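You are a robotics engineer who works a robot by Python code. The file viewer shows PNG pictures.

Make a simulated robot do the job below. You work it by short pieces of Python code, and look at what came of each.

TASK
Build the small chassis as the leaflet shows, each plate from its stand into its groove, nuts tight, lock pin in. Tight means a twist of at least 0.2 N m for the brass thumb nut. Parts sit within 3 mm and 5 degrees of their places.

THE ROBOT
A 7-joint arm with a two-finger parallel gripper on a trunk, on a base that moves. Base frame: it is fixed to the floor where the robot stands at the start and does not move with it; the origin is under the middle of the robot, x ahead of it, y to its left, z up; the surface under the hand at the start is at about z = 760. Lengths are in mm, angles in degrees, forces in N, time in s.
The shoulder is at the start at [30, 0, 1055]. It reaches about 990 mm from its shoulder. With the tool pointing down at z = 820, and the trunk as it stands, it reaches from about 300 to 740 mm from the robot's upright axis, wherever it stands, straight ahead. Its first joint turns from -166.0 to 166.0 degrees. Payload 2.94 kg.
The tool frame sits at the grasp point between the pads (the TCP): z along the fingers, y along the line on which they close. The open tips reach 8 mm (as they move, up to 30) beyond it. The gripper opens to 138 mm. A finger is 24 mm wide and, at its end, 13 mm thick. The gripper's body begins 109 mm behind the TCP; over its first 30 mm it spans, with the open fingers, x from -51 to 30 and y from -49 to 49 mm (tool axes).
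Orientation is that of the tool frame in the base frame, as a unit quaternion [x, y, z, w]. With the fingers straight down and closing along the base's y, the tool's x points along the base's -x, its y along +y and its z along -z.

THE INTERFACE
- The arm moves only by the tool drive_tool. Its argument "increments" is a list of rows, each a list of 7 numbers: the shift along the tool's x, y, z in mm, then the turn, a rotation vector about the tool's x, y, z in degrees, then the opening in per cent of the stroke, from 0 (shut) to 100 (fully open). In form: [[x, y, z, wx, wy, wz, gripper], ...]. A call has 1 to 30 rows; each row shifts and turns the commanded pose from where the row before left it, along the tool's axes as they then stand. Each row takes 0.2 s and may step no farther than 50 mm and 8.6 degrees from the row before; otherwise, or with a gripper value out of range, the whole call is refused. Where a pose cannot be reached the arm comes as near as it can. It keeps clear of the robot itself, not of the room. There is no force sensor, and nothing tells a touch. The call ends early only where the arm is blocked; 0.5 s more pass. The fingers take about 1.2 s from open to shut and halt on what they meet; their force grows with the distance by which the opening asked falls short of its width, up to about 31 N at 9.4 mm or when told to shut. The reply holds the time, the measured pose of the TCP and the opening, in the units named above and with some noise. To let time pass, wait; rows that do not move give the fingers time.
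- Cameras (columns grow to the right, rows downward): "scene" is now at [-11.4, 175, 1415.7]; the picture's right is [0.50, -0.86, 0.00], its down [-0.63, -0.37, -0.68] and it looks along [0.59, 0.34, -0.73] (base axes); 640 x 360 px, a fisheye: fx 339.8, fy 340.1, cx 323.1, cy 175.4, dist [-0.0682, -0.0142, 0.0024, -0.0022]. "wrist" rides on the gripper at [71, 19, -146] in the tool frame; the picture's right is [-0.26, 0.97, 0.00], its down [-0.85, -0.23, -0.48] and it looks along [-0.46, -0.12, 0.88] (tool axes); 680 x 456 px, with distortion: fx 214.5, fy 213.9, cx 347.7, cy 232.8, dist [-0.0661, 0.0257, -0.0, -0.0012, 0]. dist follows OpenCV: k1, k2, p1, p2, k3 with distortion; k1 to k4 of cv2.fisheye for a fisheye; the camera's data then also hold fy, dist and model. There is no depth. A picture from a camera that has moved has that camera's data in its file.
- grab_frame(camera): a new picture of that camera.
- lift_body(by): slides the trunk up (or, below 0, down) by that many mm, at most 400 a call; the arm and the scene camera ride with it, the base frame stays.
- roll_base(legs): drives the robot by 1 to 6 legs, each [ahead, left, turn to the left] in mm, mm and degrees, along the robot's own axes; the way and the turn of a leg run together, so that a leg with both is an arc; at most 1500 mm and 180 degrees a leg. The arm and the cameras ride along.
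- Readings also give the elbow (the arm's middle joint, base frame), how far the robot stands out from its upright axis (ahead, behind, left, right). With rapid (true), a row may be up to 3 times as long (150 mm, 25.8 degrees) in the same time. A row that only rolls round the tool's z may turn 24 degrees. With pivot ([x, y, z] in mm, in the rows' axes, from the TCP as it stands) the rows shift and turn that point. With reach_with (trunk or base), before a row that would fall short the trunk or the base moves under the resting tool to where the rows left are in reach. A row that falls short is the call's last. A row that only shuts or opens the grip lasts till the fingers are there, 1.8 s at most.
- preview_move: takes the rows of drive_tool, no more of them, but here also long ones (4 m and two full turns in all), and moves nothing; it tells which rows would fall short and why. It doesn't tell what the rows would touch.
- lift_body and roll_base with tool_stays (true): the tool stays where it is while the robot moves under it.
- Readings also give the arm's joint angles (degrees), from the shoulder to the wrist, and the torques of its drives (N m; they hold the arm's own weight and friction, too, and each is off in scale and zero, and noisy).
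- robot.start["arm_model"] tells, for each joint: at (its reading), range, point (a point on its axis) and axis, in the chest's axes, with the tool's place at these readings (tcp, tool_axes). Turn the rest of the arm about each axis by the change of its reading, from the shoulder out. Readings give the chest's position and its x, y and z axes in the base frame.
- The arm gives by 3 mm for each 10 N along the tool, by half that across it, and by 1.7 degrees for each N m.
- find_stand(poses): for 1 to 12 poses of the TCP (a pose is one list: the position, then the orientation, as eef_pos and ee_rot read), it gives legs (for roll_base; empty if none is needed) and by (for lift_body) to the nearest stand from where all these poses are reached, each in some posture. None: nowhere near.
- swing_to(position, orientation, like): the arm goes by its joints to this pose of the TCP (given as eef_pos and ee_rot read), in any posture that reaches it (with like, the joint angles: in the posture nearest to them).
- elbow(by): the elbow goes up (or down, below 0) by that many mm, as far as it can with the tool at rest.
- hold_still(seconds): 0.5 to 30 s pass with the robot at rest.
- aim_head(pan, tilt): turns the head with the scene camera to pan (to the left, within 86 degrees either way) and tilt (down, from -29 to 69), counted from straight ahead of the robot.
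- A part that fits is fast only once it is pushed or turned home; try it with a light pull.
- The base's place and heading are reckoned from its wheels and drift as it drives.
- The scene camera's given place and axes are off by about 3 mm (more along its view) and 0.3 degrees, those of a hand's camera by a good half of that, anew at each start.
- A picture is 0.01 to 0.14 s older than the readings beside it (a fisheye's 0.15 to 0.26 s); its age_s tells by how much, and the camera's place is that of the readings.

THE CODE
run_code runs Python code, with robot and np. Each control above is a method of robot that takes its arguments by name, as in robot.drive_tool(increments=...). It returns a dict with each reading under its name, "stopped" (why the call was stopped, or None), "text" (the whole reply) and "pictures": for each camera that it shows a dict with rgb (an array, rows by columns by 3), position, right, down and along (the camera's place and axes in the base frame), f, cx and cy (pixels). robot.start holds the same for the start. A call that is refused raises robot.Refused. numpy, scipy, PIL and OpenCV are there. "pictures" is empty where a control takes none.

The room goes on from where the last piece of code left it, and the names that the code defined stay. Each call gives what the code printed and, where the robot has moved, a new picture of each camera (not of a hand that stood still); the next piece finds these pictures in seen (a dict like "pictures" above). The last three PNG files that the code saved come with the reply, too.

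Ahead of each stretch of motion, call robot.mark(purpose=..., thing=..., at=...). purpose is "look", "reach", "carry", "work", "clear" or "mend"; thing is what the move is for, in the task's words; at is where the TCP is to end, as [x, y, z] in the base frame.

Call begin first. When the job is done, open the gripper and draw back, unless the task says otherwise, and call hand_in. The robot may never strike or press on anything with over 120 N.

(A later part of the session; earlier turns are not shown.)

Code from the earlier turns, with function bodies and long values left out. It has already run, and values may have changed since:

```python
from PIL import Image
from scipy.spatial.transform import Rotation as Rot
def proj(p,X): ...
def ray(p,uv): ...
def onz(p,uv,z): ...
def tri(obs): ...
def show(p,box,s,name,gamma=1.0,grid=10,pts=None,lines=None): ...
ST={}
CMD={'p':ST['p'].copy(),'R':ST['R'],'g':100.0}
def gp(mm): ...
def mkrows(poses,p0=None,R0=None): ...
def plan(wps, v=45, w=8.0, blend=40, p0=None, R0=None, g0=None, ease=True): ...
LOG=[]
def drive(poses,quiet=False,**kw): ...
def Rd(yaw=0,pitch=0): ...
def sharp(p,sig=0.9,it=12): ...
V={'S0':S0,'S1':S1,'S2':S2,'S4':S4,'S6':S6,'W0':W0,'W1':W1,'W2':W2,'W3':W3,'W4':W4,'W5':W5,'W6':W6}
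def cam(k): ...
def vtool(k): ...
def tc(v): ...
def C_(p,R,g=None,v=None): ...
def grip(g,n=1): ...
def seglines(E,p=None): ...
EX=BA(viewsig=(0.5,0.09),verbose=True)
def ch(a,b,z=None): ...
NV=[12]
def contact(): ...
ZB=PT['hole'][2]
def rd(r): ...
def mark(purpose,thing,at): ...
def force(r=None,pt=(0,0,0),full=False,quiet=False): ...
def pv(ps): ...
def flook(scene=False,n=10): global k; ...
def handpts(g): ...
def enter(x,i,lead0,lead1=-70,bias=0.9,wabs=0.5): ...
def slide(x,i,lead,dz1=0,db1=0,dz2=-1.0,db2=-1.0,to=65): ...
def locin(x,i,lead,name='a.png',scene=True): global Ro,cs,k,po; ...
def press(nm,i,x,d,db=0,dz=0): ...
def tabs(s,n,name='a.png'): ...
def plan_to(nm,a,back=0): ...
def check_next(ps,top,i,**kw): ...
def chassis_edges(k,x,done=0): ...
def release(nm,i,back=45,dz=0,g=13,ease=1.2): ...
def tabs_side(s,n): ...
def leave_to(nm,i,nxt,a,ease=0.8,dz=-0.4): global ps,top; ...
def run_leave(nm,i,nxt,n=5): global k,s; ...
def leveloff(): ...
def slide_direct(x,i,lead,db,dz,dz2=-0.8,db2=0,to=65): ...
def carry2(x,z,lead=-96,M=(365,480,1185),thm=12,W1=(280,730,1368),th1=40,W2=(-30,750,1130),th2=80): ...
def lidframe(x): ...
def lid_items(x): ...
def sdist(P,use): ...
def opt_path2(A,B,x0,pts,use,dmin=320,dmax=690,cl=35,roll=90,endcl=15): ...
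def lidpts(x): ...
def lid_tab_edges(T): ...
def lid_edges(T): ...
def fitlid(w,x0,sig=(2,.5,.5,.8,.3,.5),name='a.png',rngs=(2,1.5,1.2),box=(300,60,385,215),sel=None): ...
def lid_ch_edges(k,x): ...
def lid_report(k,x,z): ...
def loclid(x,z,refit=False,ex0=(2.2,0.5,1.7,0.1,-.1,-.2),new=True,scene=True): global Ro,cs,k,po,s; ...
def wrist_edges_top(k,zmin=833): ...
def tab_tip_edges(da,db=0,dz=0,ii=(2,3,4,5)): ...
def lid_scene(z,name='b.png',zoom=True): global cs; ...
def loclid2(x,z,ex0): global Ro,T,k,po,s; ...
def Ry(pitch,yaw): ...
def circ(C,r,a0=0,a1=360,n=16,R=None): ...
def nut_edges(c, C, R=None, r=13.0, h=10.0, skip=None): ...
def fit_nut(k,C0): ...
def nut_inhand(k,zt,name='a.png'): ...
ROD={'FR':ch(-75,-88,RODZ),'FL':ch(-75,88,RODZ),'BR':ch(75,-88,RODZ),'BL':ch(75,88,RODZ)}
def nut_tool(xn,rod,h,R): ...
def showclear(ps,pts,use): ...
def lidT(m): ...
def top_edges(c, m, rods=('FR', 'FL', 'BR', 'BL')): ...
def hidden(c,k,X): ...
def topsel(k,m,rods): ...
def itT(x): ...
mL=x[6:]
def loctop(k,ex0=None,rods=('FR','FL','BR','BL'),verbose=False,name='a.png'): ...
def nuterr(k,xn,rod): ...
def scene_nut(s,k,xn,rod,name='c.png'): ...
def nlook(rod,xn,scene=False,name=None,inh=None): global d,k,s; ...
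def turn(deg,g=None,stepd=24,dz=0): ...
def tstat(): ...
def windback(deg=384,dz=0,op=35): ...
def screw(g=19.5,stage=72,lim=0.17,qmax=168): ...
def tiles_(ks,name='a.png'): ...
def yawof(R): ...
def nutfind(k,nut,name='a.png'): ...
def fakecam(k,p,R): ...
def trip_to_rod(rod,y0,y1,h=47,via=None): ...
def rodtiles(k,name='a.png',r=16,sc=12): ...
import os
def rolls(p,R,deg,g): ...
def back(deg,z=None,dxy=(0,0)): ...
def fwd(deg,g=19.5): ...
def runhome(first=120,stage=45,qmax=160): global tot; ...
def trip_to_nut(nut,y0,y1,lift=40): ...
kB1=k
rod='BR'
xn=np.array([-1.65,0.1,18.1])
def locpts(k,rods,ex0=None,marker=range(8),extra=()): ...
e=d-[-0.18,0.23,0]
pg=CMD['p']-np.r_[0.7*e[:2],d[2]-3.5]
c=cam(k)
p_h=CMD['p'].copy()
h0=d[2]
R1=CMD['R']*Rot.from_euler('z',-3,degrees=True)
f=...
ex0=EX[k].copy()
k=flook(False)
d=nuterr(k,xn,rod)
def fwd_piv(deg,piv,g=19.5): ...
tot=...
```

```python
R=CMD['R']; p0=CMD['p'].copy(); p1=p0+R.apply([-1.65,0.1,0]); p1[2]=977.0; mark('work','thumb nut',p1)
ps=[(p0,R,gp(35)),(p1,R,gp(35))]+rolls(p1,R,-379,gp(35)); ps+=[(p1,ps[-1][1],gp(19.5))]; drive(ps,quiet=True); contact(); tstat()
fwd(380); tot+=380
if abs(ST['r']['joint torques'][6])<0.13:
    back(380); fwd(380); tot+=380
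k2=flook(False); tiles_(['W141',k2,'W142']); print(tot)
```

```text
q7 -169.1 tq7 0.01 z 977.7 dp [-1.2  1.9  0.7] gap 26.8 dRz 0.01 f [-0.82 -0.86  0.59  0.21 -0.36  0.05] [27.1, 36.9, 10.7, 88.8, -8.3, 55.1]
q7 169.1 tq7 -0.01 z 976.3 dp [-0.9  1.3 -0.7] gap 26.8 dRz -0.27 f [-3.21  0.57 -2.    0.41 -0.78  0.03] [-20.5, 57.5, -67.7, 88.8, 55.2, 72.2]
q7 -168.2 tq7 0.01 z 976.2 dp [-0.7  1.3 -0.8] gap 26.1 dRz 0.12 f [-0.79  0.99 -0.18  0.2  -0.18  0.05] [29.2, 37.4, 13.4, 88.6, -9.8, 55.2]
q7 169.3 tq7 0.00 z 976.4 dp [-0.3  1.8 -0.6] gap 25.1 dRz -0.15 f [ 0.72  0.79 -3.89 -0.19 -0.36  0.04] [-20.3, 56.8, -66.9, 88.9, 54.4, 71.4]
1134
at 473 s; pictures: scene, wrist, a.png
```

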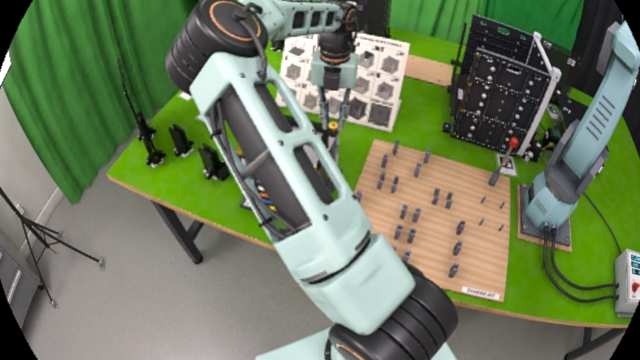

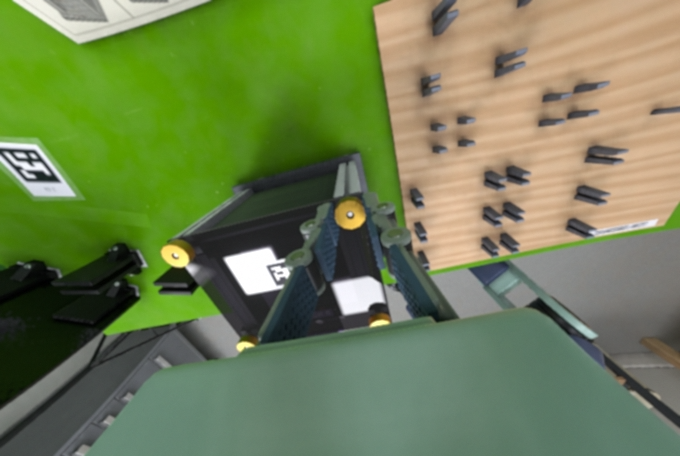

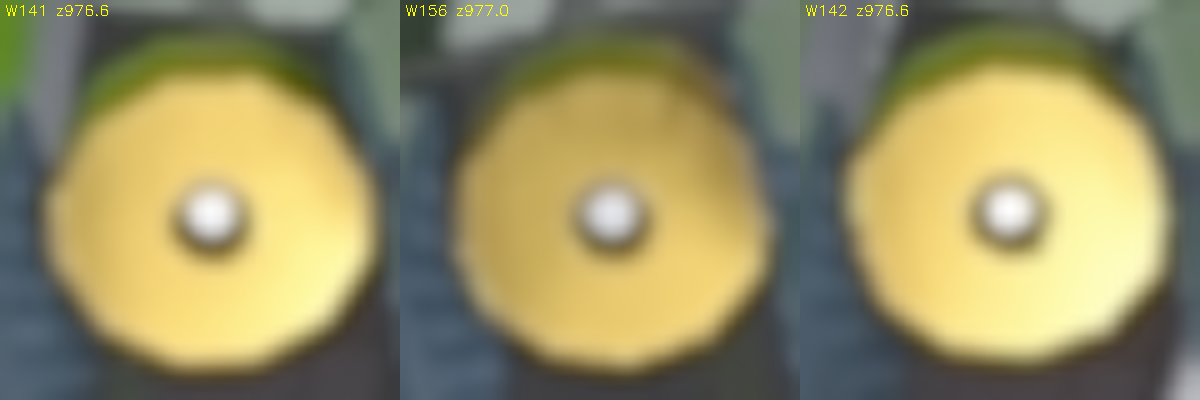

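```python
mark('work','thumb nut',CMD['p'])
back(382); done=runhome(first=288,stage=24,qmax=169); print(tot,done)
```

```text
q7 -169.4 tq7 -0.02 z 977.4 dp [-0.4  0.4  0.4] gap 27.0 dRz 0.15 f [-1.74  1.34 -0.11  0.08 -0.45  0.02] [30.7, 37.4, 15.4, 88.9, -11.1, 55.1]
q7 85.1 tq7 0.00 z 976.9 dp [ 0.1  0.2 -0.1] gap 26.9 dRz -0.25 f [ 4.45  0.88 -2.19 -0.1   0.75  0.04] [-11.8, 46.2, -48.4, 89.1, 37.7, 62.0]
q7 107.0 tq7 -0.20 z 977.3 dp [-0.1  0.4  0.3] gap 26.6 dRz -0.36 f [-3.05 -0.41  0.78 -0.09 -0.99 -0.16] [-14.3, 48.5, -52.9, 88.8, 41.3, 63.9]
1446 True
at 481 s; pictures: scene, wrist
```

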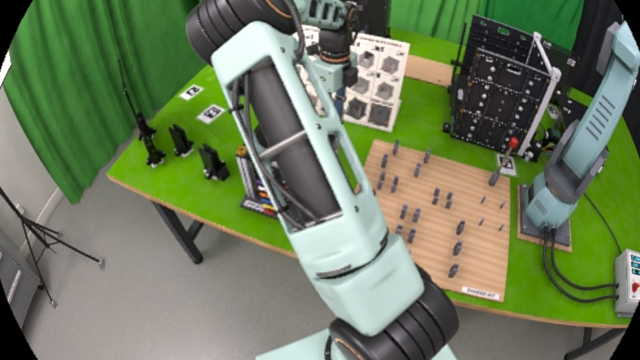

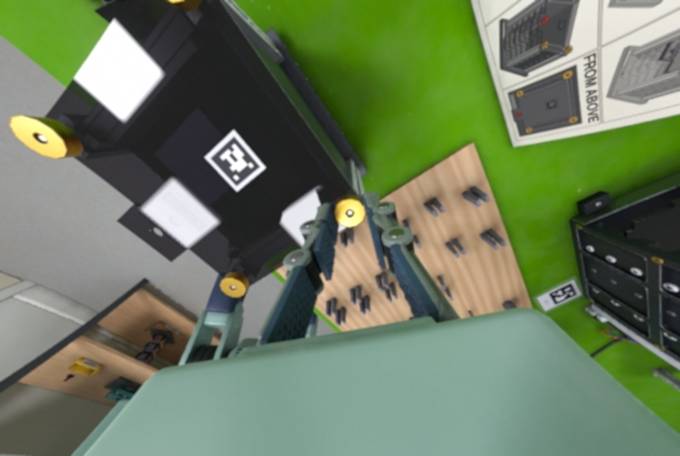

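```python
mark('work','thumb nut',CMD['p'])
p=CMD['p'].copy(); R=CMD['R']; Z=lambda a:R*Rot.from_euler('z',a,degrees=True)
drive([(p,Z(9),gp(19.5)),(p,Z(9),0.0),(p,Z(13),0.0),(p,Z(17),0.0)],quiet=True); contact(); tstat()
```

```text
q7 121.4 tq7 0.15 z 977.3 dp [-0.2  0.5  0.3] gap 24.8 dRz 0.52 f [ 2.4   0.86 -0.91 -0.04 -0.01  0.19] [-15.7, 49.7, -55.7, 89.2, 44.0, 64.9]
at 483 s; pictures: scene, wrist
```

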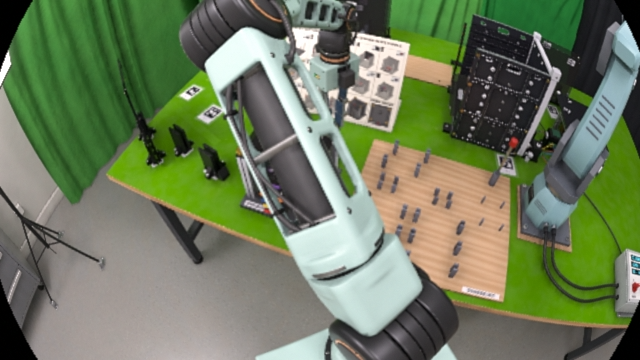

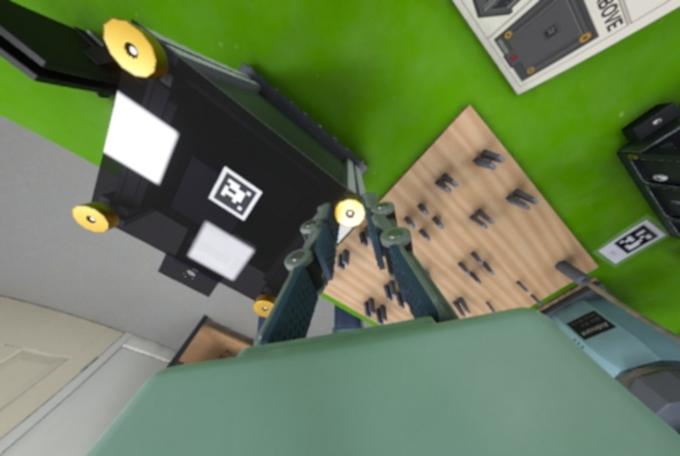

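```python
mark('work','thumb nut',CMD['p'])
drive(turn(6,0,3),quiet=True); contact(); tstat()
```

```text
q7 126.8 tq7 0.29 z 977.2 dp [-0.3  0.4  0.2] gap 25.3 dRz 0.67 f [4.31 1.58 0.97 0.02 0.51 0.33] [-16.1, 50.3, -56.7, 89.1, 44.9, 65.5]
at 483 s; pictures: scene, wrist
```

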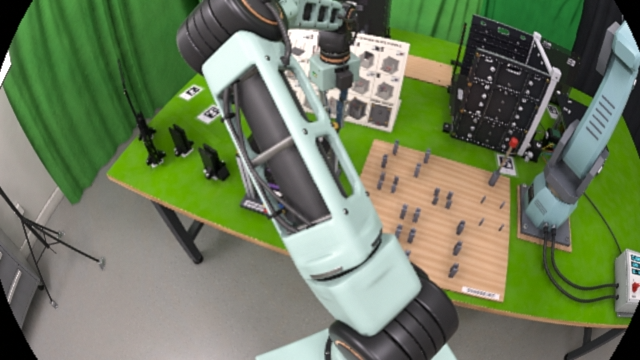

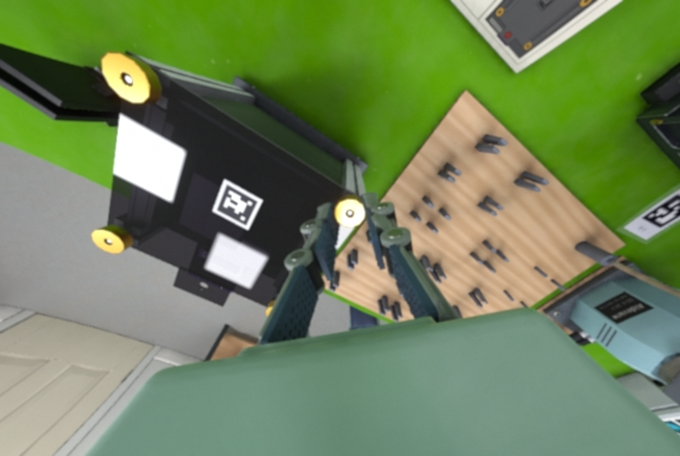

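```python
k=flook(True); s='S%d'%(NV[0]-1); kP=k; sP=s
PIN=np.array([645.,166.,0])
def pinlines(c,P=None,lean=(0,0)):
    P=PIN if P is None else P; A=lambda z: np.array([P[0]+lean[0]*(z-830),P[1]+lean[1]*(z-830),z])
    L=[proj(c,np.array([A(z) for z in np.linspace(770,975,12)]))]
    for z,r in ((770,11),(830,11),(950,10),(975,10)): L.append(proj(c,A(z)+r*np.array([[np.cos(t),np.sin(t),0] for t in np.linspace(0,2*np.pi,17)])))
    return L
c=cam(s); show(sharp(c,.9,8),(475,125,535,195),14,'a.png',0.7,10,lines=pinlines(c))
c=cam(kB1); show(sharp(c,.9,8),(0,200,220,400),5,'b.png',0.7,20,lines=pinlines(c))
c=cam(k); show(sharp(c,.9,8),(550,220,680,330),8,'c.png',0.7,20,lines=pinlines(c))
```

```text
at 483 s; pictures: a.png, b.png, c.png
```

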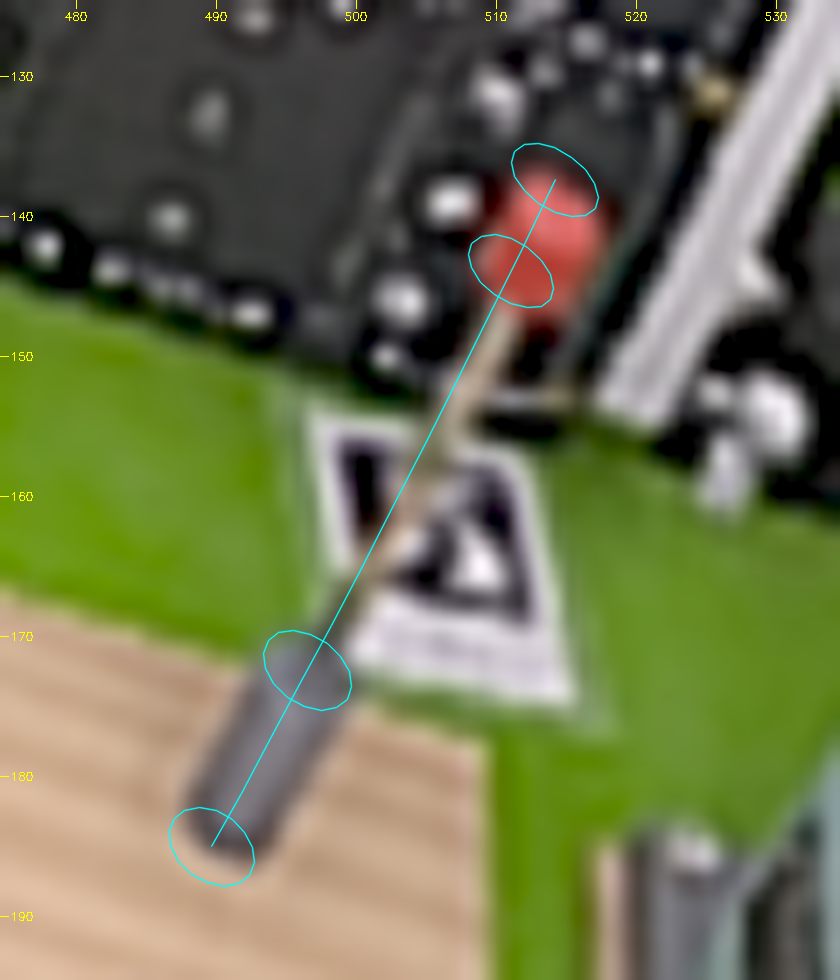

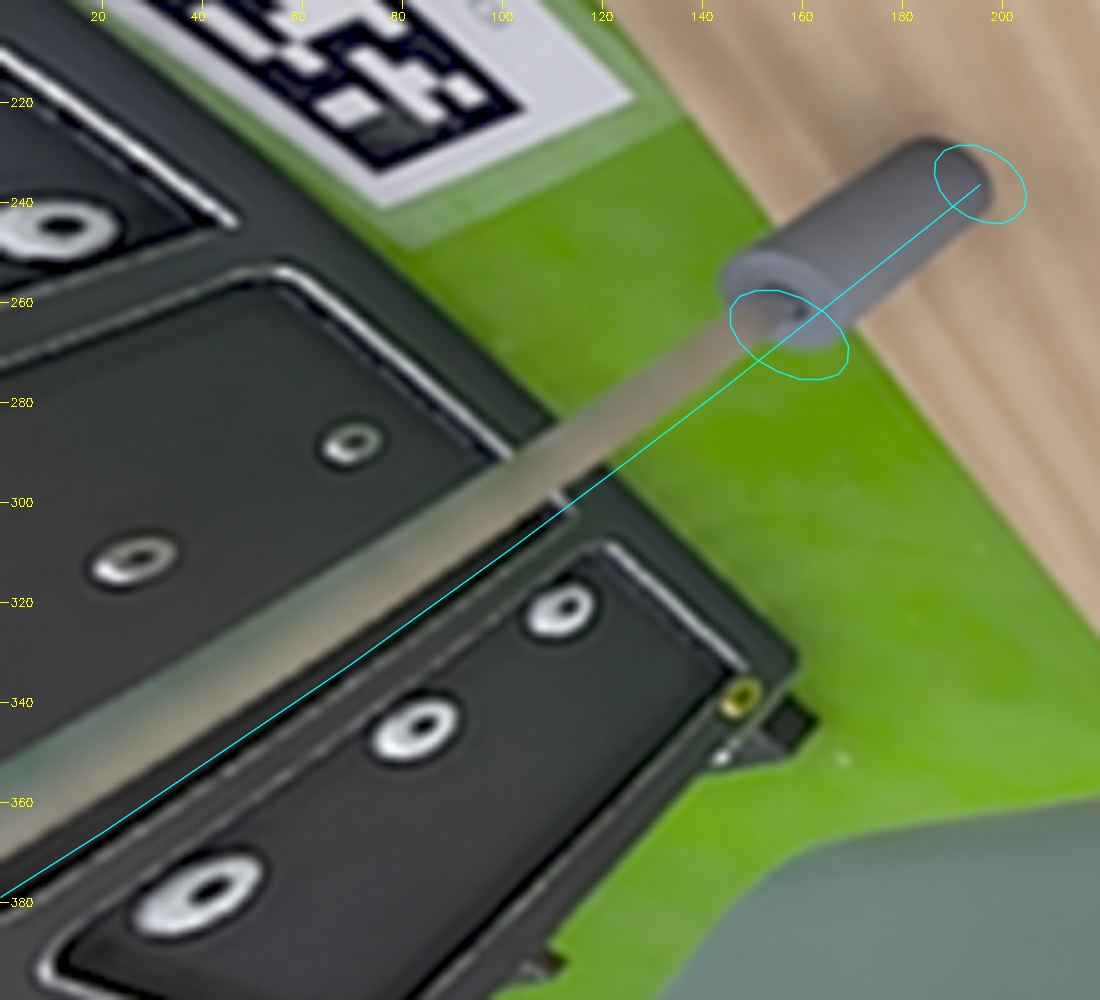

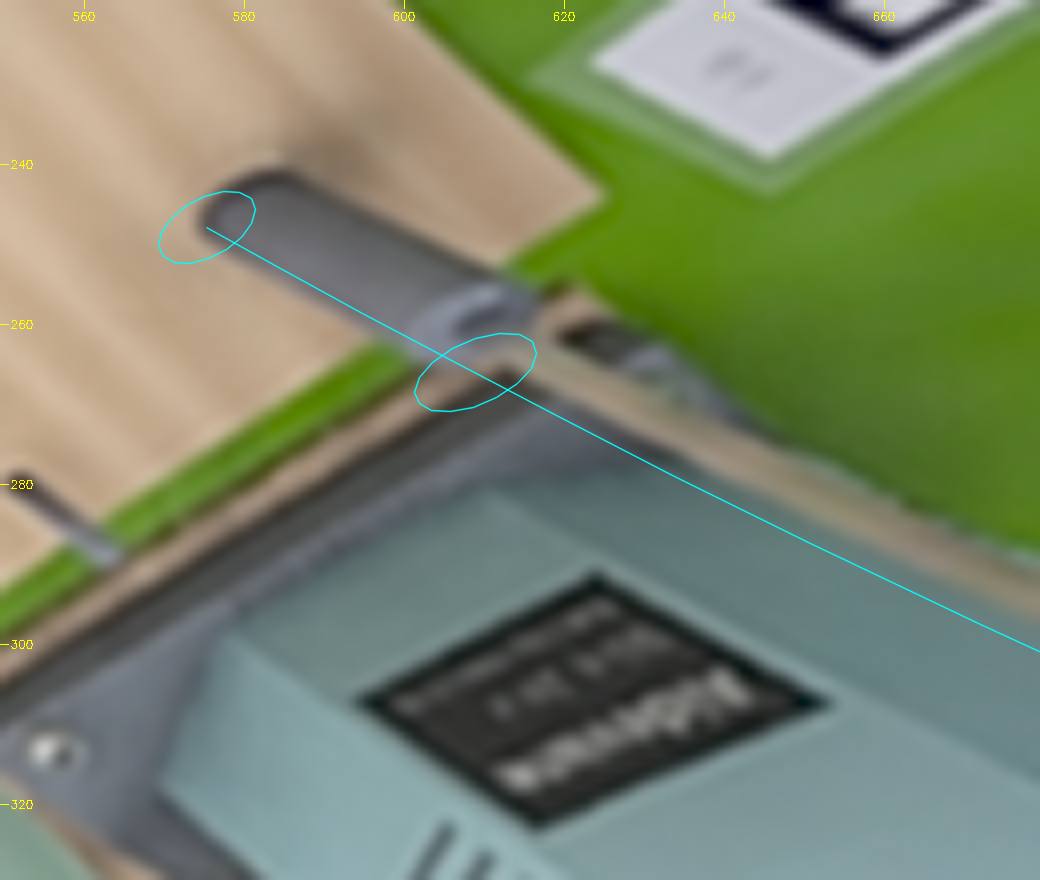

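```python
cS,cB,cP=cam(sP),cam(kB1),cam(kP); A=np.array
print('top',tri([(cS,A([496.6,172.8])),(cB,A([157.1,259.5])),(cP,A([609,259.9]))]))
print('top SB',tri([(cS,A([496.6,172.8])),(cB,A([157.1,259.5]))]))
print('bot',tri([(cS,A([491,183.3])),(cB,A([188.5,235.1])),(cP,A([581.5,245.2]))]))
# shaft axis from planes
def plane(c,u1,u2):
    n=np.cross(ray(c,A(u1,float)),ray(c,A(u2,float))); n/=np.linalg.norm(n); return n,n@c['position']
pl=[plane(cS,(512.6,142.5),(499.0,168.8)),plane(cB,(145,265.8),(0,362.0)),plane(cP,(618,265.2),(679,293.7))]
for z in (775,830,900,950,965):
    M=A([p[0][:2] for p in pl]); b=A([p[1]-p[0][2]*z for p in pl]); x,res,*_=np.linalg.lstsq(M,b,rcond=None); print(z,x,(M@x-b).round(1))
for z in (950,955,960,965): print(z,onz(cS,A([513.2,142.0]),z))
# earlier wrist pictures that hold the head
for kk in V:
    if kk.startswith('W') and 'f32' in V[kk]:
        try:
            c=cam(kk); X=A([651,160,960.]); v=X-c['position']
            if v@c['along']>0.45*np.linalg.norm(v):
                u=proj(c,X)
                if 10<u[0]<670 and 10<u[1]<300: print(kk,u.round(0),int(np.linalg.norm(v)),end=' | ')
        except Exception as ex: pass
```

```text
top (array([654.29, 163.06, 819.51]), [array([-0.3, -0. ]), array([-1.4, -0.3]), array([-0.4,  0.2])])
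top SB (array([651.82, 162.85, 821.34]), [array([-0.1,  0.2]), array([-0.8,  0.3])])
bot (array([654.92, 162.48, 769.22]), [array([-0.2, -0.1]), array([-1.2, -0.3]), array([-0.8,  0.2])])
775 [653.94 161.83] [-0. -0. -0.]
830 [653.94 161.73] [0.2 0.2 0.1]
900 [653.95 161.6 ] [0.5 0.4 0.3]
950 [653.95 161.51] [0.7 0.6 0.5]
965 [653.95 161.48] [0.8 0.7 0.5]
950 [656.87 158.87 950.  ]
955 [650.21 160.9  955.  ]
960 [643.54 162.93 960.  ]
965 [636.88 164.96 965.  ]
W3 [ 11. 300.] 683 | W5 [199. 253.] 404 | W9 [143. 290.] 711 | W10 [104. 297.] 791 | W15 [338. 296.] 231 | W16 [143. 298.] 623 | W25 [400. 284.] 228 | W56 [ 37. 103.] 376 | W57 [ 40. 106.] 376 | W86 [35. 78.] 311 |
at 483 s; pictures: none, as the robot has not moved
```

```python
PIN=np.array([654.,161.7,0])
def pinlines(c,P=None,zs=((770,11),(820,11),(942.5,11),(962.5,11))):
    P=PIN if P is None else P; A_=lambda z: np.array([P[0],P[1],z])
    L=[proj(c,np.array([A_(z) for z in np.linspace(770,962,12)]))]
    for z,r in zs: L.append(proj(c,A_(z)+r*np.array([[np.cos(t),np.sin(t),0] for t in np.linspace(0,2*np.pi,17)])))
    return L
T=[]
for kk in ['W15','W25','W5','W56','W86',sP]:
    c=cam(kk); u=proj(c,np.r_[PIN[:2],952]); r=25; u0=int(np.clip(u[0]-r,0,620)); v0=int(np.clip(u[1]-r,0,400))
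    show(sharp(c,.9,8),(u0,v0,u0+2*r,v0+2*r),10,'t.png',0.7,10,lines=pinlines(c)); T.append(np.array(Image.open('t.png')))
os.remove('t.png'); Image.fromarray(np.vstack([np.hstack(T[:3]),np.hstack(T[3:])])).save('a.png')
```

```text
at 483 s; pictures: a.png
```

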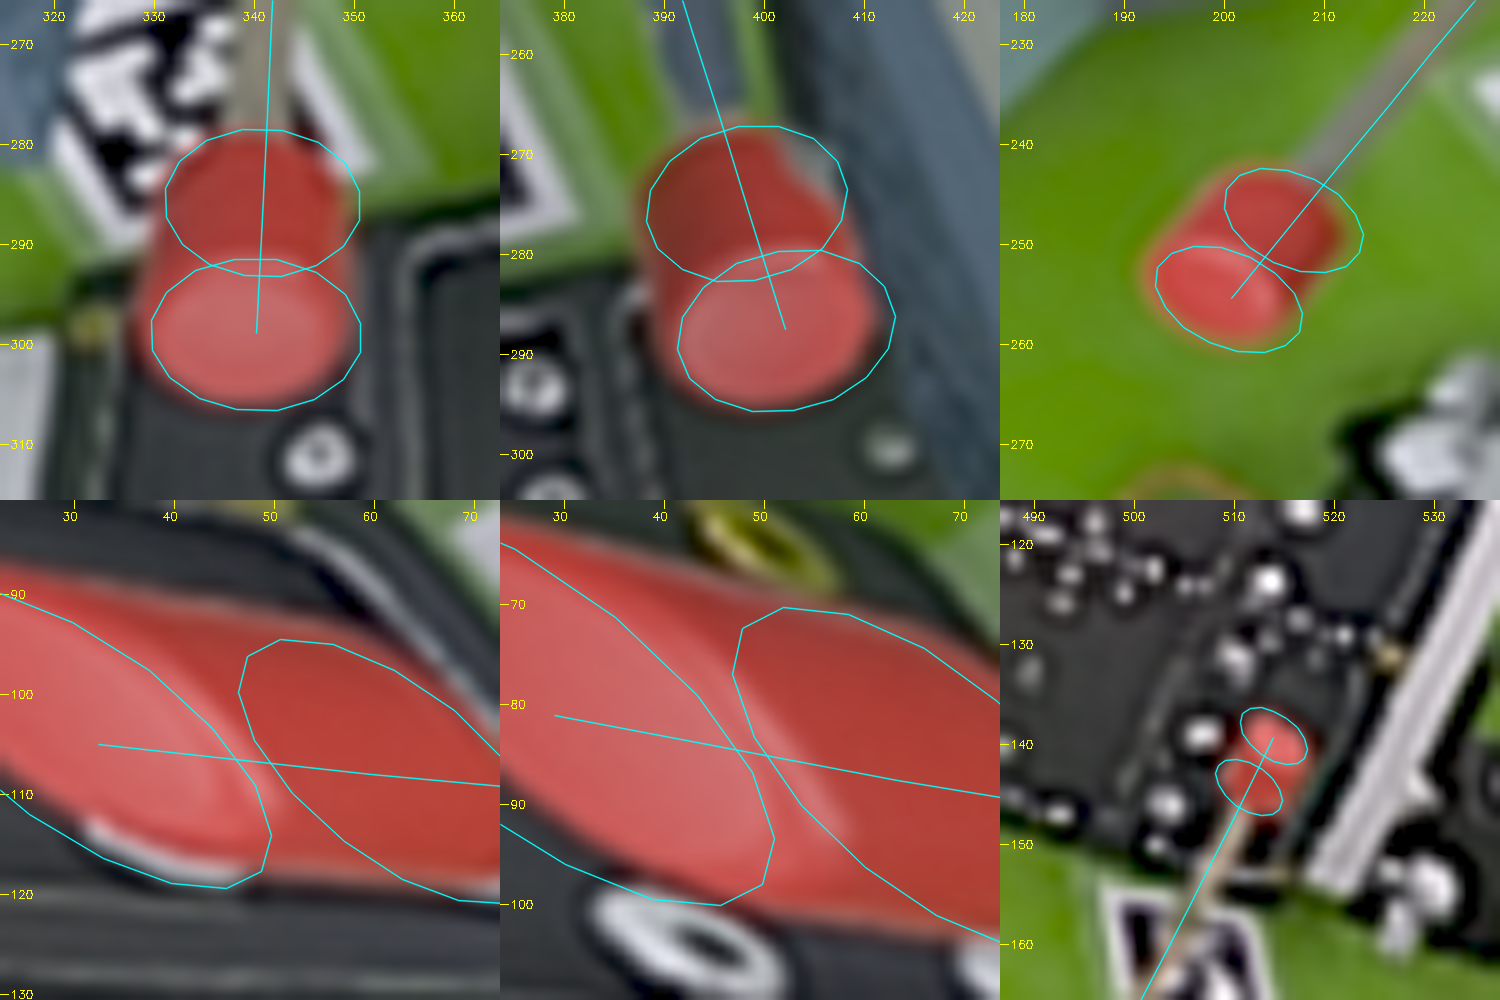

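```python
PIN=np.array([654.3,160.5,0]); Y0=yawof(CMD['R']); print(Y0); YP=-8
p0=CMD['p'].copy(); f=lambda s_: Rd(Y0+(YP-Y0)*s_); ph=np.r_[PIN[:2],1008]
ps=plan([(p0+[0,0,38],f(.08),gp(35),28),C_(np.r_[PIN[:2],1022],f(.97),gp(36)),C_(ph,f(1),gp(36),20)],v=42,w=8.4,blend=[15,14])
print(len(ps),pv(ps)); showclear(ps,handpts(gp(36)),[0,2,3,4,5])
HOLE=ch(-97.3,-0.5,942.4-ZB) if False else None
print(ch(-97.3,-0.5,0))
test=ps[::3]+[(ph,Rd(YP),gp(36)),(np.r_[PIN[:2],974],Rd(YP),0),(np.r_[PIN[:2],1040],Rd(YP),0),(np.array([560,330,1130.]),Rd(0),0),(np.array([420,500,1185.]),Rd(2),0),(np.array([304,702,1185.]),Rd(4.3),0),(np.array([304,702,1080.]),Rd(4.3),0),(np.array([304,702,974.]),Rd(4.3),0)]
print(robot.preview_move(increments=mkrows(test))['text'])
```

```text
-127.80000000000001
16 OK
[484, 628, 991] [6, 420, 167, 516, 150] | [486, 622, 1014] [29, 420, 183, 512, 173] | [499, 588, 1016] [32, 387, 182, 478, 175] | [512, 551, 1016] [56, 354, 175, 445, 175] | [525, 515, 1017] [93, 324, 163, 414, 176] | [538, 479, 1017] [132, 296, 150, 384, 176] | [552, 443, 1018] [172, 262, 141, 344, 177] | [565, 406, 1018] [209, 223, 140, 299, 177] | [578, 370, 1019] [241, 180, 146, 256, 178] | [591, 334, 1019] [264, 138, 159, 215, 178] | [604, 298, 1020] [292, 97, 179, 177, 179] | [618, 262, 1020] [324, 56, 204, 142, 179] | [631, 225, 1021] [361, 21, 232, 109, 180] | [644, 189, 1022] [401, 16, 262, 77, 181] | [654, 161, 1018] [434, 12, 287, 54, 177] | [654, 160, 1008] [434, 2, 287, 55, 167]
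[304.44 702.32   0.  ]
every row is in reach
at 483 s; pictures: scene, wrist
```

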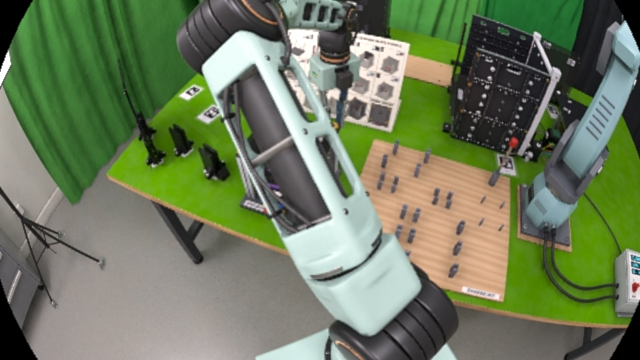

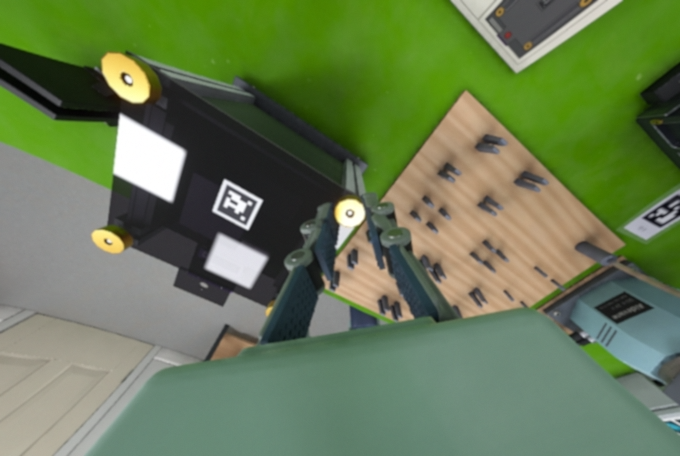

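```python
c=cam(sP); L=[proj(c,np.r_[PIN[:2],z]+r*np.array([[np.cos(t),np.sin(t),0] for t in np.linspace(0,2*np.pi,25)])) for z,r in ((946,35),(1000,55),(1083,60),(1150,60),(1250,60),(1320,60))]
hp=np.r_[PIN[:2],974]+Rd(YP).apply(handpts(gp(36)))
show(c,(420,0,640,260),4,'a.png',0.8,20,lines=L,pts=proj(c,hp))
```

```text
at 483 s; pictures: a.png
```

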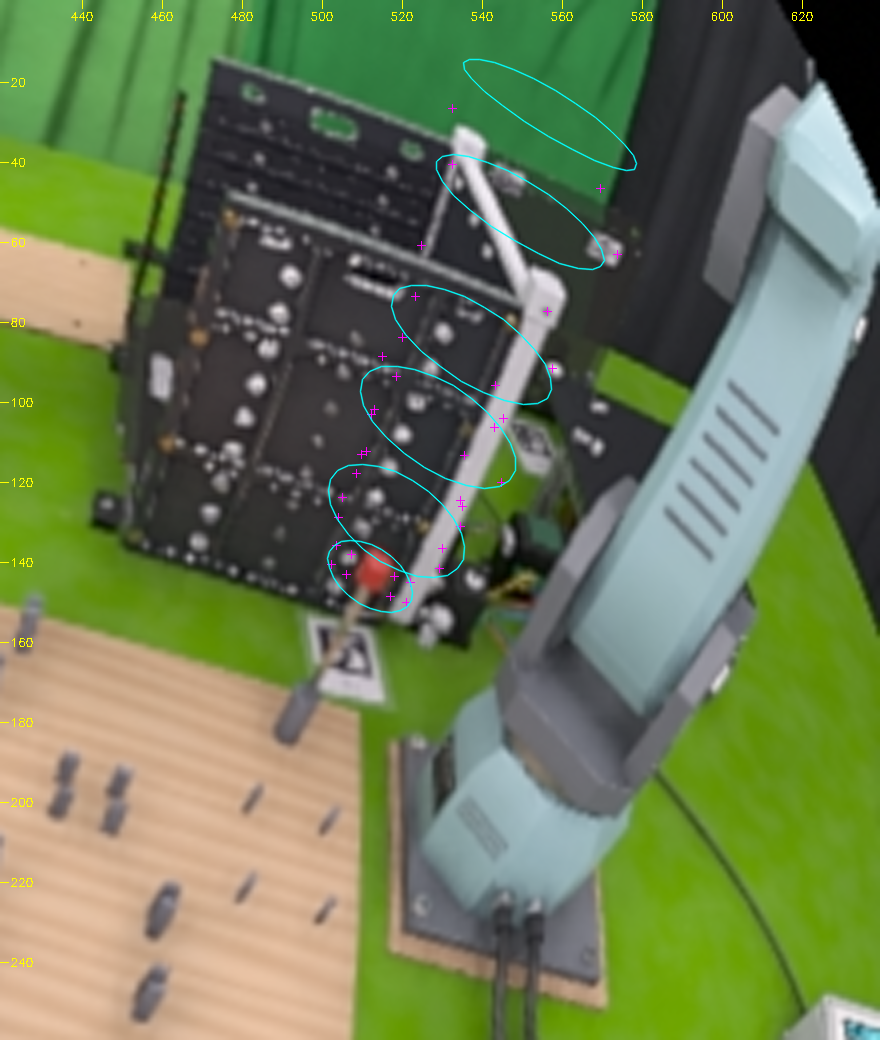

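```python
mark('reach','lock pin',np.r_[PIN[:2],974])
drive([(CMD['p'].copy(),CMD['R'],gp(35))]+ps)
k=flook(True); s='S%d'%(NV[0]-1); c=cam(k); p,R=vtool(k); print(p,R.apply([0,0,1])*57.3)
show(sharp(c,.9,8),(300,140,400,250),9,'a.png',0.7,10,lines=pinlines(c))
c=cam(s); show(sharp(c,.9,8),(485,105,545,175),14,'b.png',0.7,10,lines=pinlines(c),pts=proj(c,p+R.apply([[0,0,0],[0,18,28],[0,-18,28]])))
```

```text
t 487.5 p [ 649.82  160.71 1007.6 ] dp [-4.48  0.21 -0.4 ] dR [ 0.04  0.46 -0.14] gap 35.6 q [55.3, 60.1, -31.3, 44.9, 27.0, 80.6, -18.9] tq [-0.51, -24.48, -3.78, -6.82, 0.03, -0.03, -0.01] chest [-10.9, 331.8, 1156.0]
[ 650.09  162.22 1008.36] [ -0.31   0.04 -57.3 ]
at 488 s; pictures: scene, wrist, a.png, b.png
```

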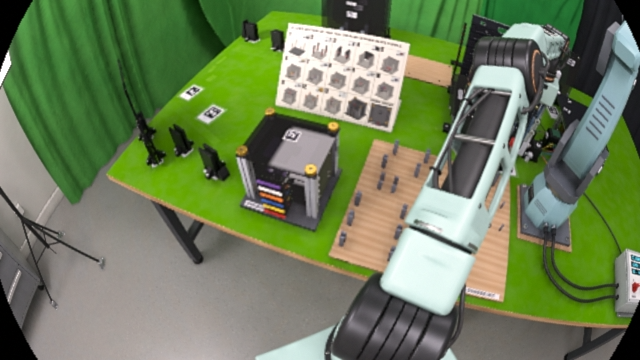

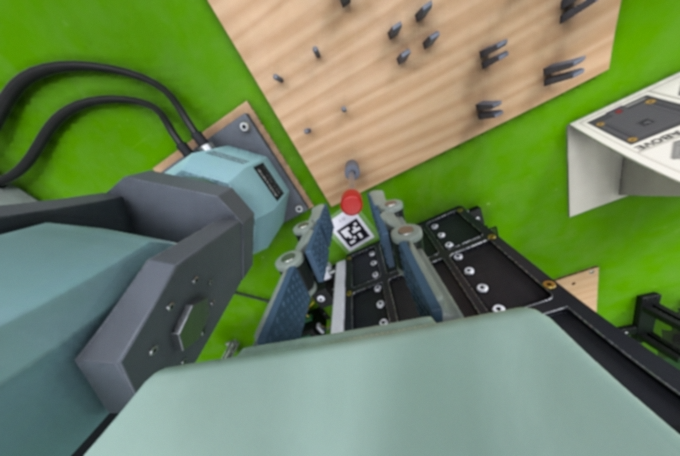

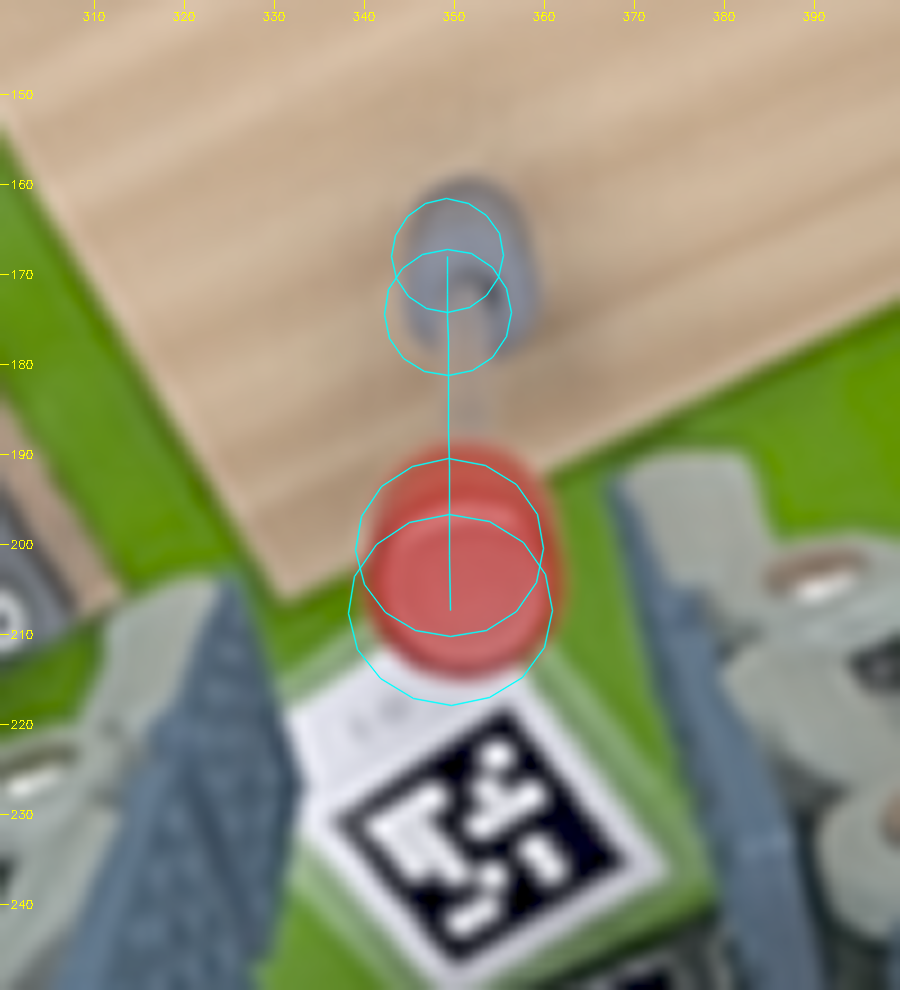

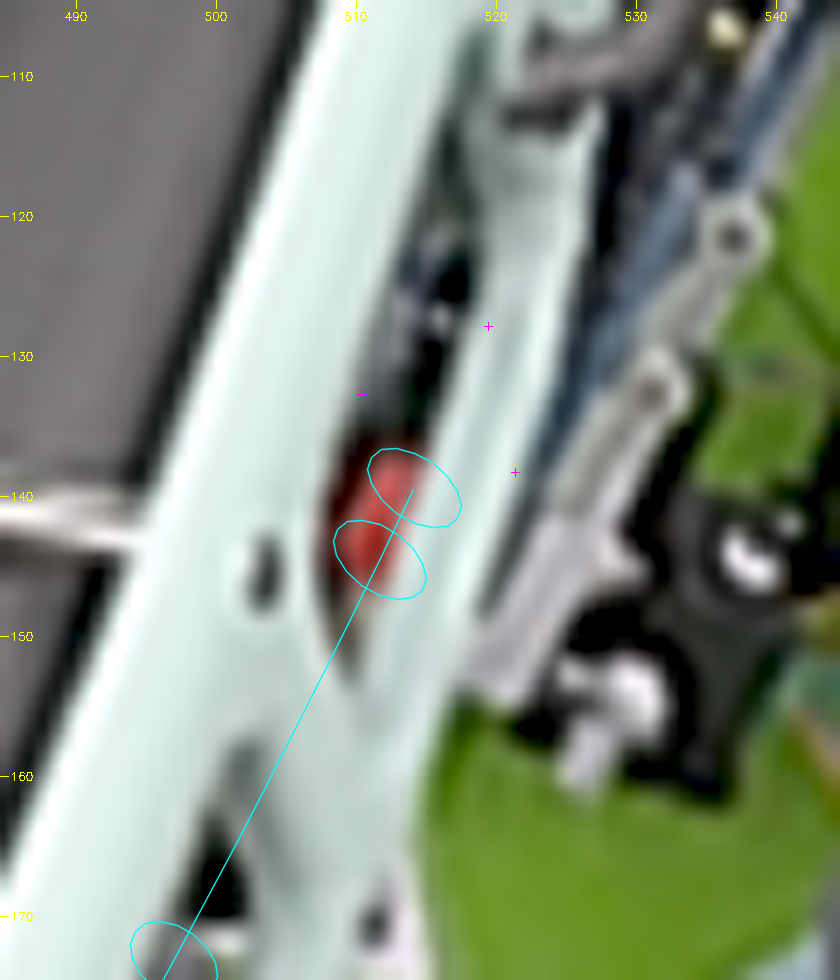

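```python
c=cam(k); kH=k
def cyl_sil(c,P,z0,z1,r,n=5,ax=None):
    # short edge pieces along the silhouette of an upright cylinder seen from above
    v=(c['position']-np.r_[P[:2],0])[:2]; a0=np.arctan2(v[1],v[0]); E=[]
    for z,aa in ((z0,np.linspace(-1.25,1.25,n+1)),(z1,np.pi+np.linspace(-1.25,1.25,n+1))):
        pts=[np.array([P[0]+r*np.cos(a0+a),P[1]+r*np.sin(a0+a),z]) for a in aa]; k_=1/np.cos((aa[1]-aa[0])/2)**0.66
        pts=[np.r_[P[:2]+(q[:2]-P[:2])*k_,z] for q in pts]; E+=list(zip(pts[:-1],pts[1:]))
    for sg in (-1,1):
        o=r*np.array([np.cos(a0+sg*1.5),np.sin(a0+sg*1.5)]); E.append((np.r_[P[:2]+o,z0+1],np.r_[P[:2]+o,z1-1]))
    return E
for z in (958,962,966): print(z,onz(c,A([351.1,204.7]),z))
print('holder',onz(c,A([351.9,172.3]),820),onz(c,A([351.5,165.3]),770))
print('tool',p)
```

```text
958 [653.81 162.39 958.  ]
962 [652.41 162.94 962.  ]
966 [651.02 163.49 966.  ]
holder [653.03 165.51 820.  ] [651.62 166.04 770.  ]
tool [ 650.09  162.22 1008.36]
at 488 s; pictures: none, as the robot has not moved
```

```python
pg=CMD['p']+[2.2,1.8,0]; pg[2]=974.0; mark('reach','lock pin',pg)
drive(plan([(pg,None,gp(34))],v=14)); force()
k=flook(False); c=cam(k); p,R=vtool(k); print(p,R.apply([0,0,1])*57.3); PIN=np.array([652.5,163.2,0])
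show(sharp(c,.9,8),(300,140,400,250),9,'a.png',0.7,10,lines=pinlines(c))
```

```text
t 489.0 p [654.17 163.43 973.5 ] dp [-2.33  1.13 -0.5 ] dR [-0.01 -0.11 -0.14] gap 34.3 q [54.8, 62.0, -30.6, 47.0, 27.4, 76.3, -19.0] tq [-0.1, -24.79, -3.51, -6.75, 0.03, 0.0, -0.05] chest [-10.9, 331.9, 1156.0]
force on tool (chassis axes) [ 0.  -0.3  0.3] moment [ 0.02  0.03 -0.01] dtq [-0.19 -0.34  0.47  0.26  0.06 -0.02 -0.01]
[654.66 161.51 972.5 ] [  0.07  -0.16 -57.3 ]
at 489 s; pictures: scene, wrist, a.png
```

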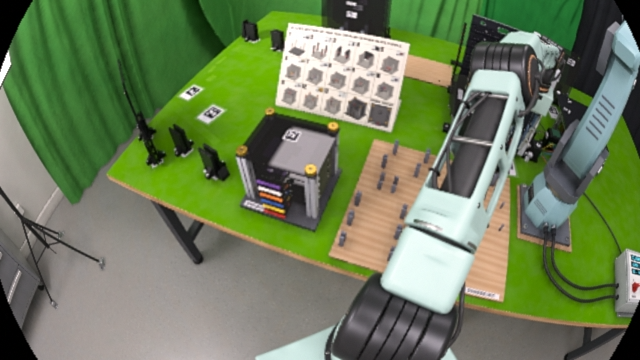

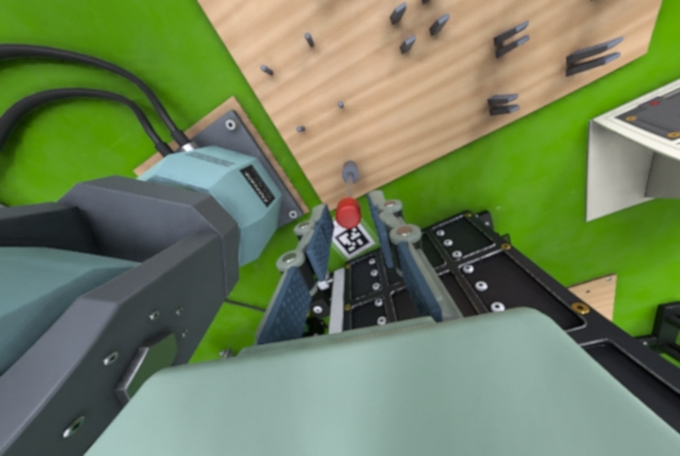

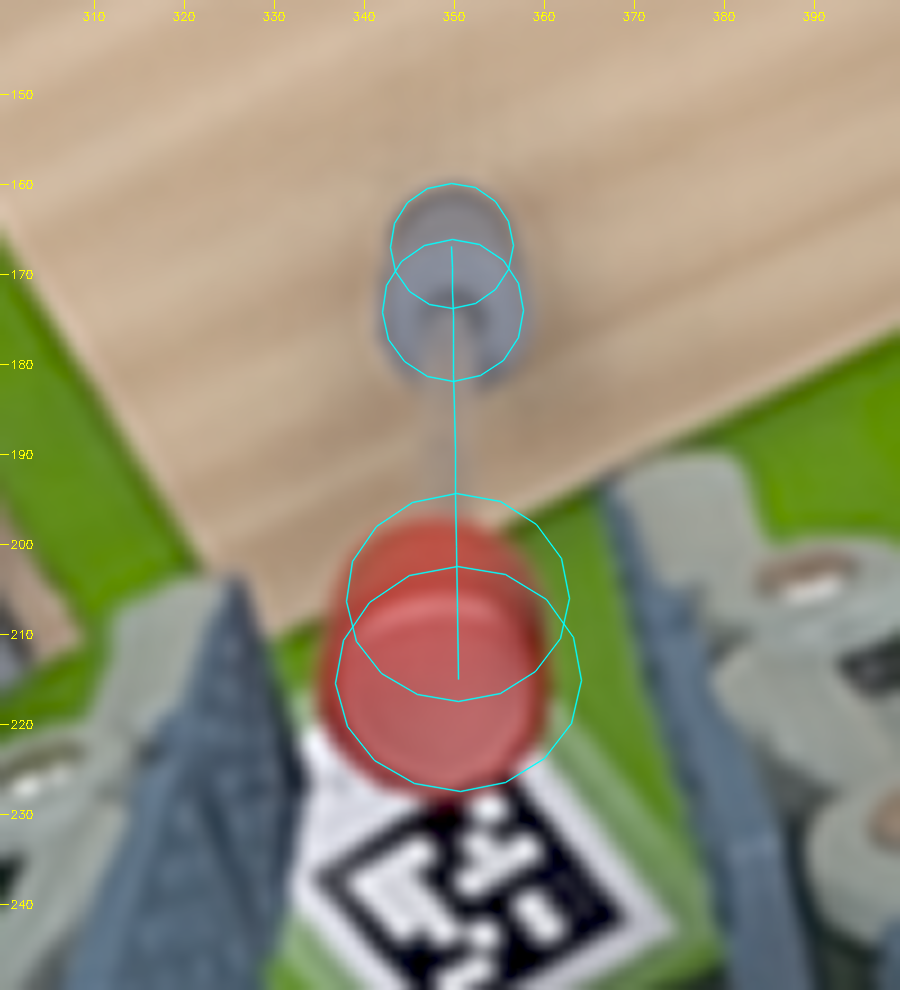

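```python
t=tc(V[k]); zt=973.2
for uv,z in (((347.8,217.0),962),((350,174.8),820),((349.8,167),770),((349.4,176),820)): print(uv,z,onz(t,A(uv),zt-z))
# head height from the two views (hover and here), in tool frames
print(tri([(cam(kH),A([351.1,204.7])),(cam(k),A([347.8,217.0]))]))
```

```text
(347.8, 217.0) 962 [ 0.97 -1.23 11.2 ]
(350, 174.8) 820 [  1.49   1.71 153.2 ]
(349.8, 167) 770 [  2.38   1.95 203.2 ]
(349.4, 176) 820 [  0.08   0.46 153.2 ]
(array([642.18, 166.22, 990.  ]), [array([-0.8, -0.2]), array([1. , 0.3])])
at 489 s; pictures: none, as the robot has not moved
```

```python
mark('reach','lock pin',CMD['p']); grip(0); force()
k=flook(False); t=tc(V[k])
def pin_tool_lines(t,x0,x1,zt,D=20.5,HL=20,SL=172):
    # axis from head top (x0 at zt) to tip (x1 at zt+HL+SL)
    a=np.r_[x0,zt]; b=np.r_[x1,zt+HL+SL]; ax=lambda s_:a+(b-a)*s_/(HL+SL); ring=np.array([[np.cos(u),np.sin(u),0] for u in np.linspace(0,2*np.pi,21)])
    return [proj(t,ax(0)+D/2*ring),proj(t,ax(HL)+D/2*ring),proj(t,np.array([ax(s_) for s_ in np.linspace(HL,HL+SL,10)])),proj(t,b+3.5*ring)]
show(sharp(t,.9,8),(300,140,400,250),9,'a.png',0.7,10,lines=pin_tool_lines(t,(1,0),(1,0),11.2))
```

```text
t 489.8 p [654.17 163.63 973.5 ] dp [-2.33  1.33 -0.5 ] dR [-0.01 -0.11 -0.14] gap 21.5 q [54.8, 62.0, -30.6, 47.0, 27.4, 76.3, -19.0] tq [0.24, -24.36, -3.49, -6.91, -0.06, 0.03, -0.07] chest [-11.0, 331.9, 1156.0]
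force on tool (chassis axes) [ 0.  -0.1  0.4] moment [ 0.01 -0.01 -0.03] dtq [ 0.15  0.09  0.49  0.1  -0.03  0.01 -0.03]
at 490 s; pictures: scene, wrist, a.png
```

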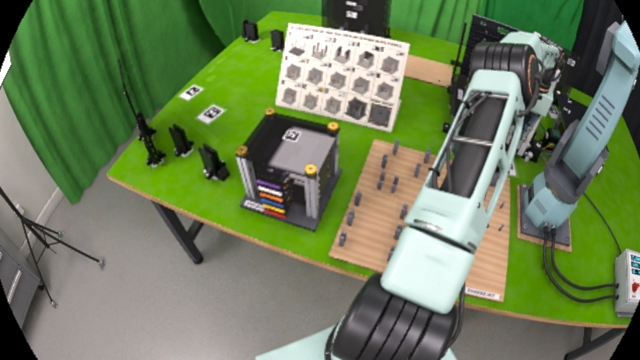

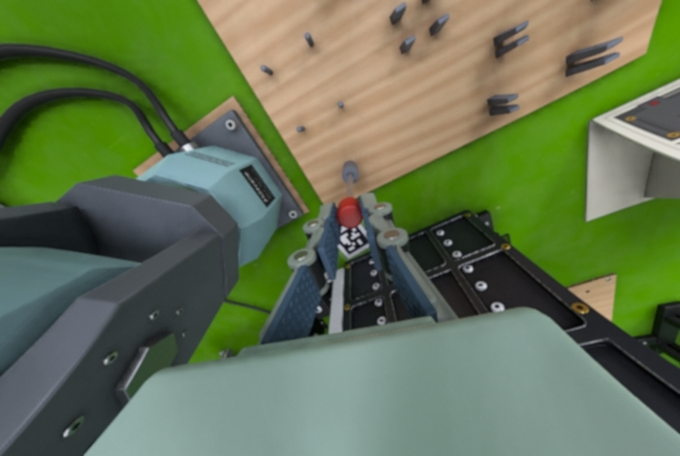

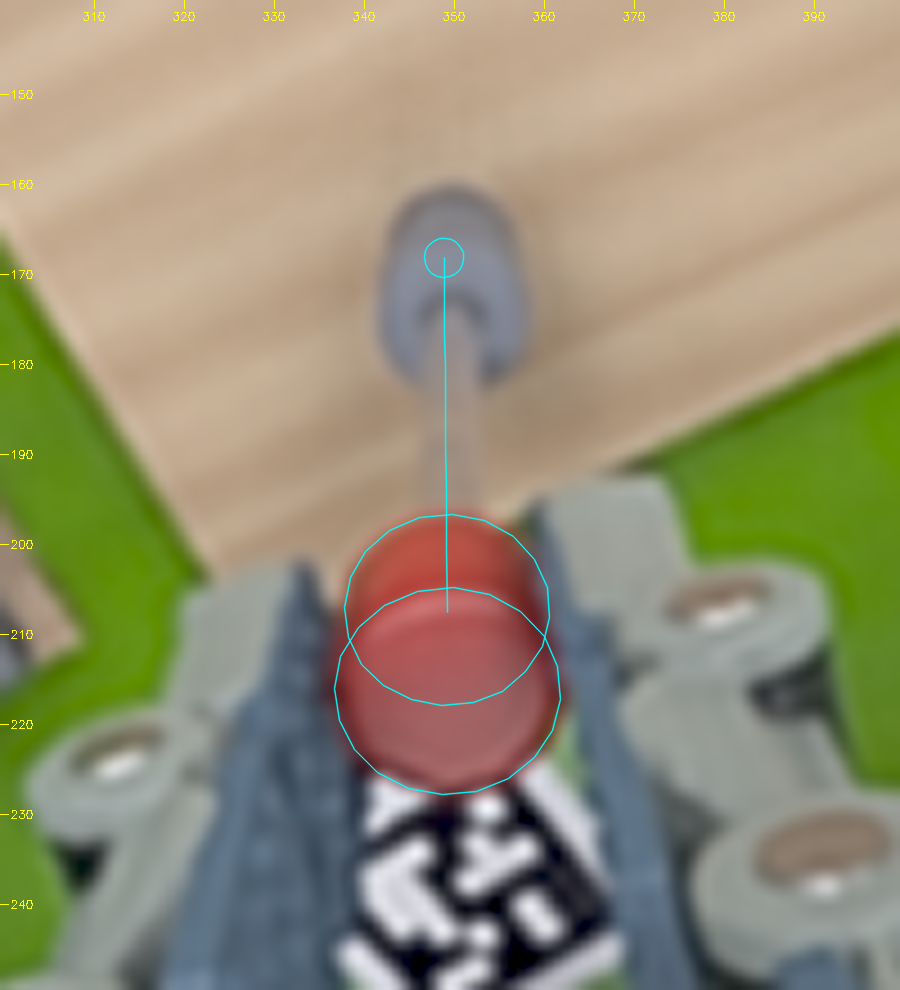

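```python
YH=4.3; xt=A([1.2,0.5,203.]); p0=CMD['p'].copy()
HOLE=ch(-97.6,-0.5,942.4); ph=HOLE+[0,0,30]-Rd(YH).apply(xt); print(ph)
ps=plan([(p0+[0,0,92],None,0,18),C_([440,495,1194],Rd(1),0,40),C_(ph,Rd(YH),0,36)],w=8,blend=[14,60])
print(len(ps),pv(ps)); showclear(ps,np.vstack([handpts(gp(22)),[[0,0,z] for z in (60,100,150,205)]]),[0,3,4,5])
```

```text
[ 305.38  701.88 1175.4 ]
24 OK
[656, 162, 983] [423, 282, 57, -21] | [656, 162, 1000] [429, 285, 57, -18] | [656, 162, 1018] [437, 290, 57, 0] | [656, 162, 1035] [444, 291, 57, 17] | [656, 162, 1053] [453, 292, 57, 35] | [651, 170, 1069] [452, 287, 65, 51] | [631, 201, 1081] [420, 265, 97, 63] | [611, 232, 1093] [388, 248, 128, 75] | [591, 264, 1105] [358, 234, 160, 87] | [570, 295, 1117] [329, 224, 192, 99] | [550, 326, 1129] [294, 221, 224, 111] | [530, 357, 1141] [260, 225, 257, 123] | [510, 388, 1153] [227, 235, 292, 135] | [489, 419, 1165] [195, 248, 328, 147] | [469, 450, 1177] [163, 262, 364, 159] | [449, 481, 1186] [132, 281, 400, 168] | [430, 511, 1190] [103, 300, 435, 172] | [410, 541, 1190] [73, 320, 470, 172] | [391, 570, 1187] [45, 339, 503, 169] | [372, 599, 1185] [24, 358, 537, 167] | [353, 629, 1182] [20, 377, 571, 166] | [334, 658, 1179] [17, 396, 606, 170] | [315, 687, 1177] [15, 415, 640, 180] | [305, 702, 1175] [13, 425, 657, 186]
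at 490 s; pictures: scene, wrist
```

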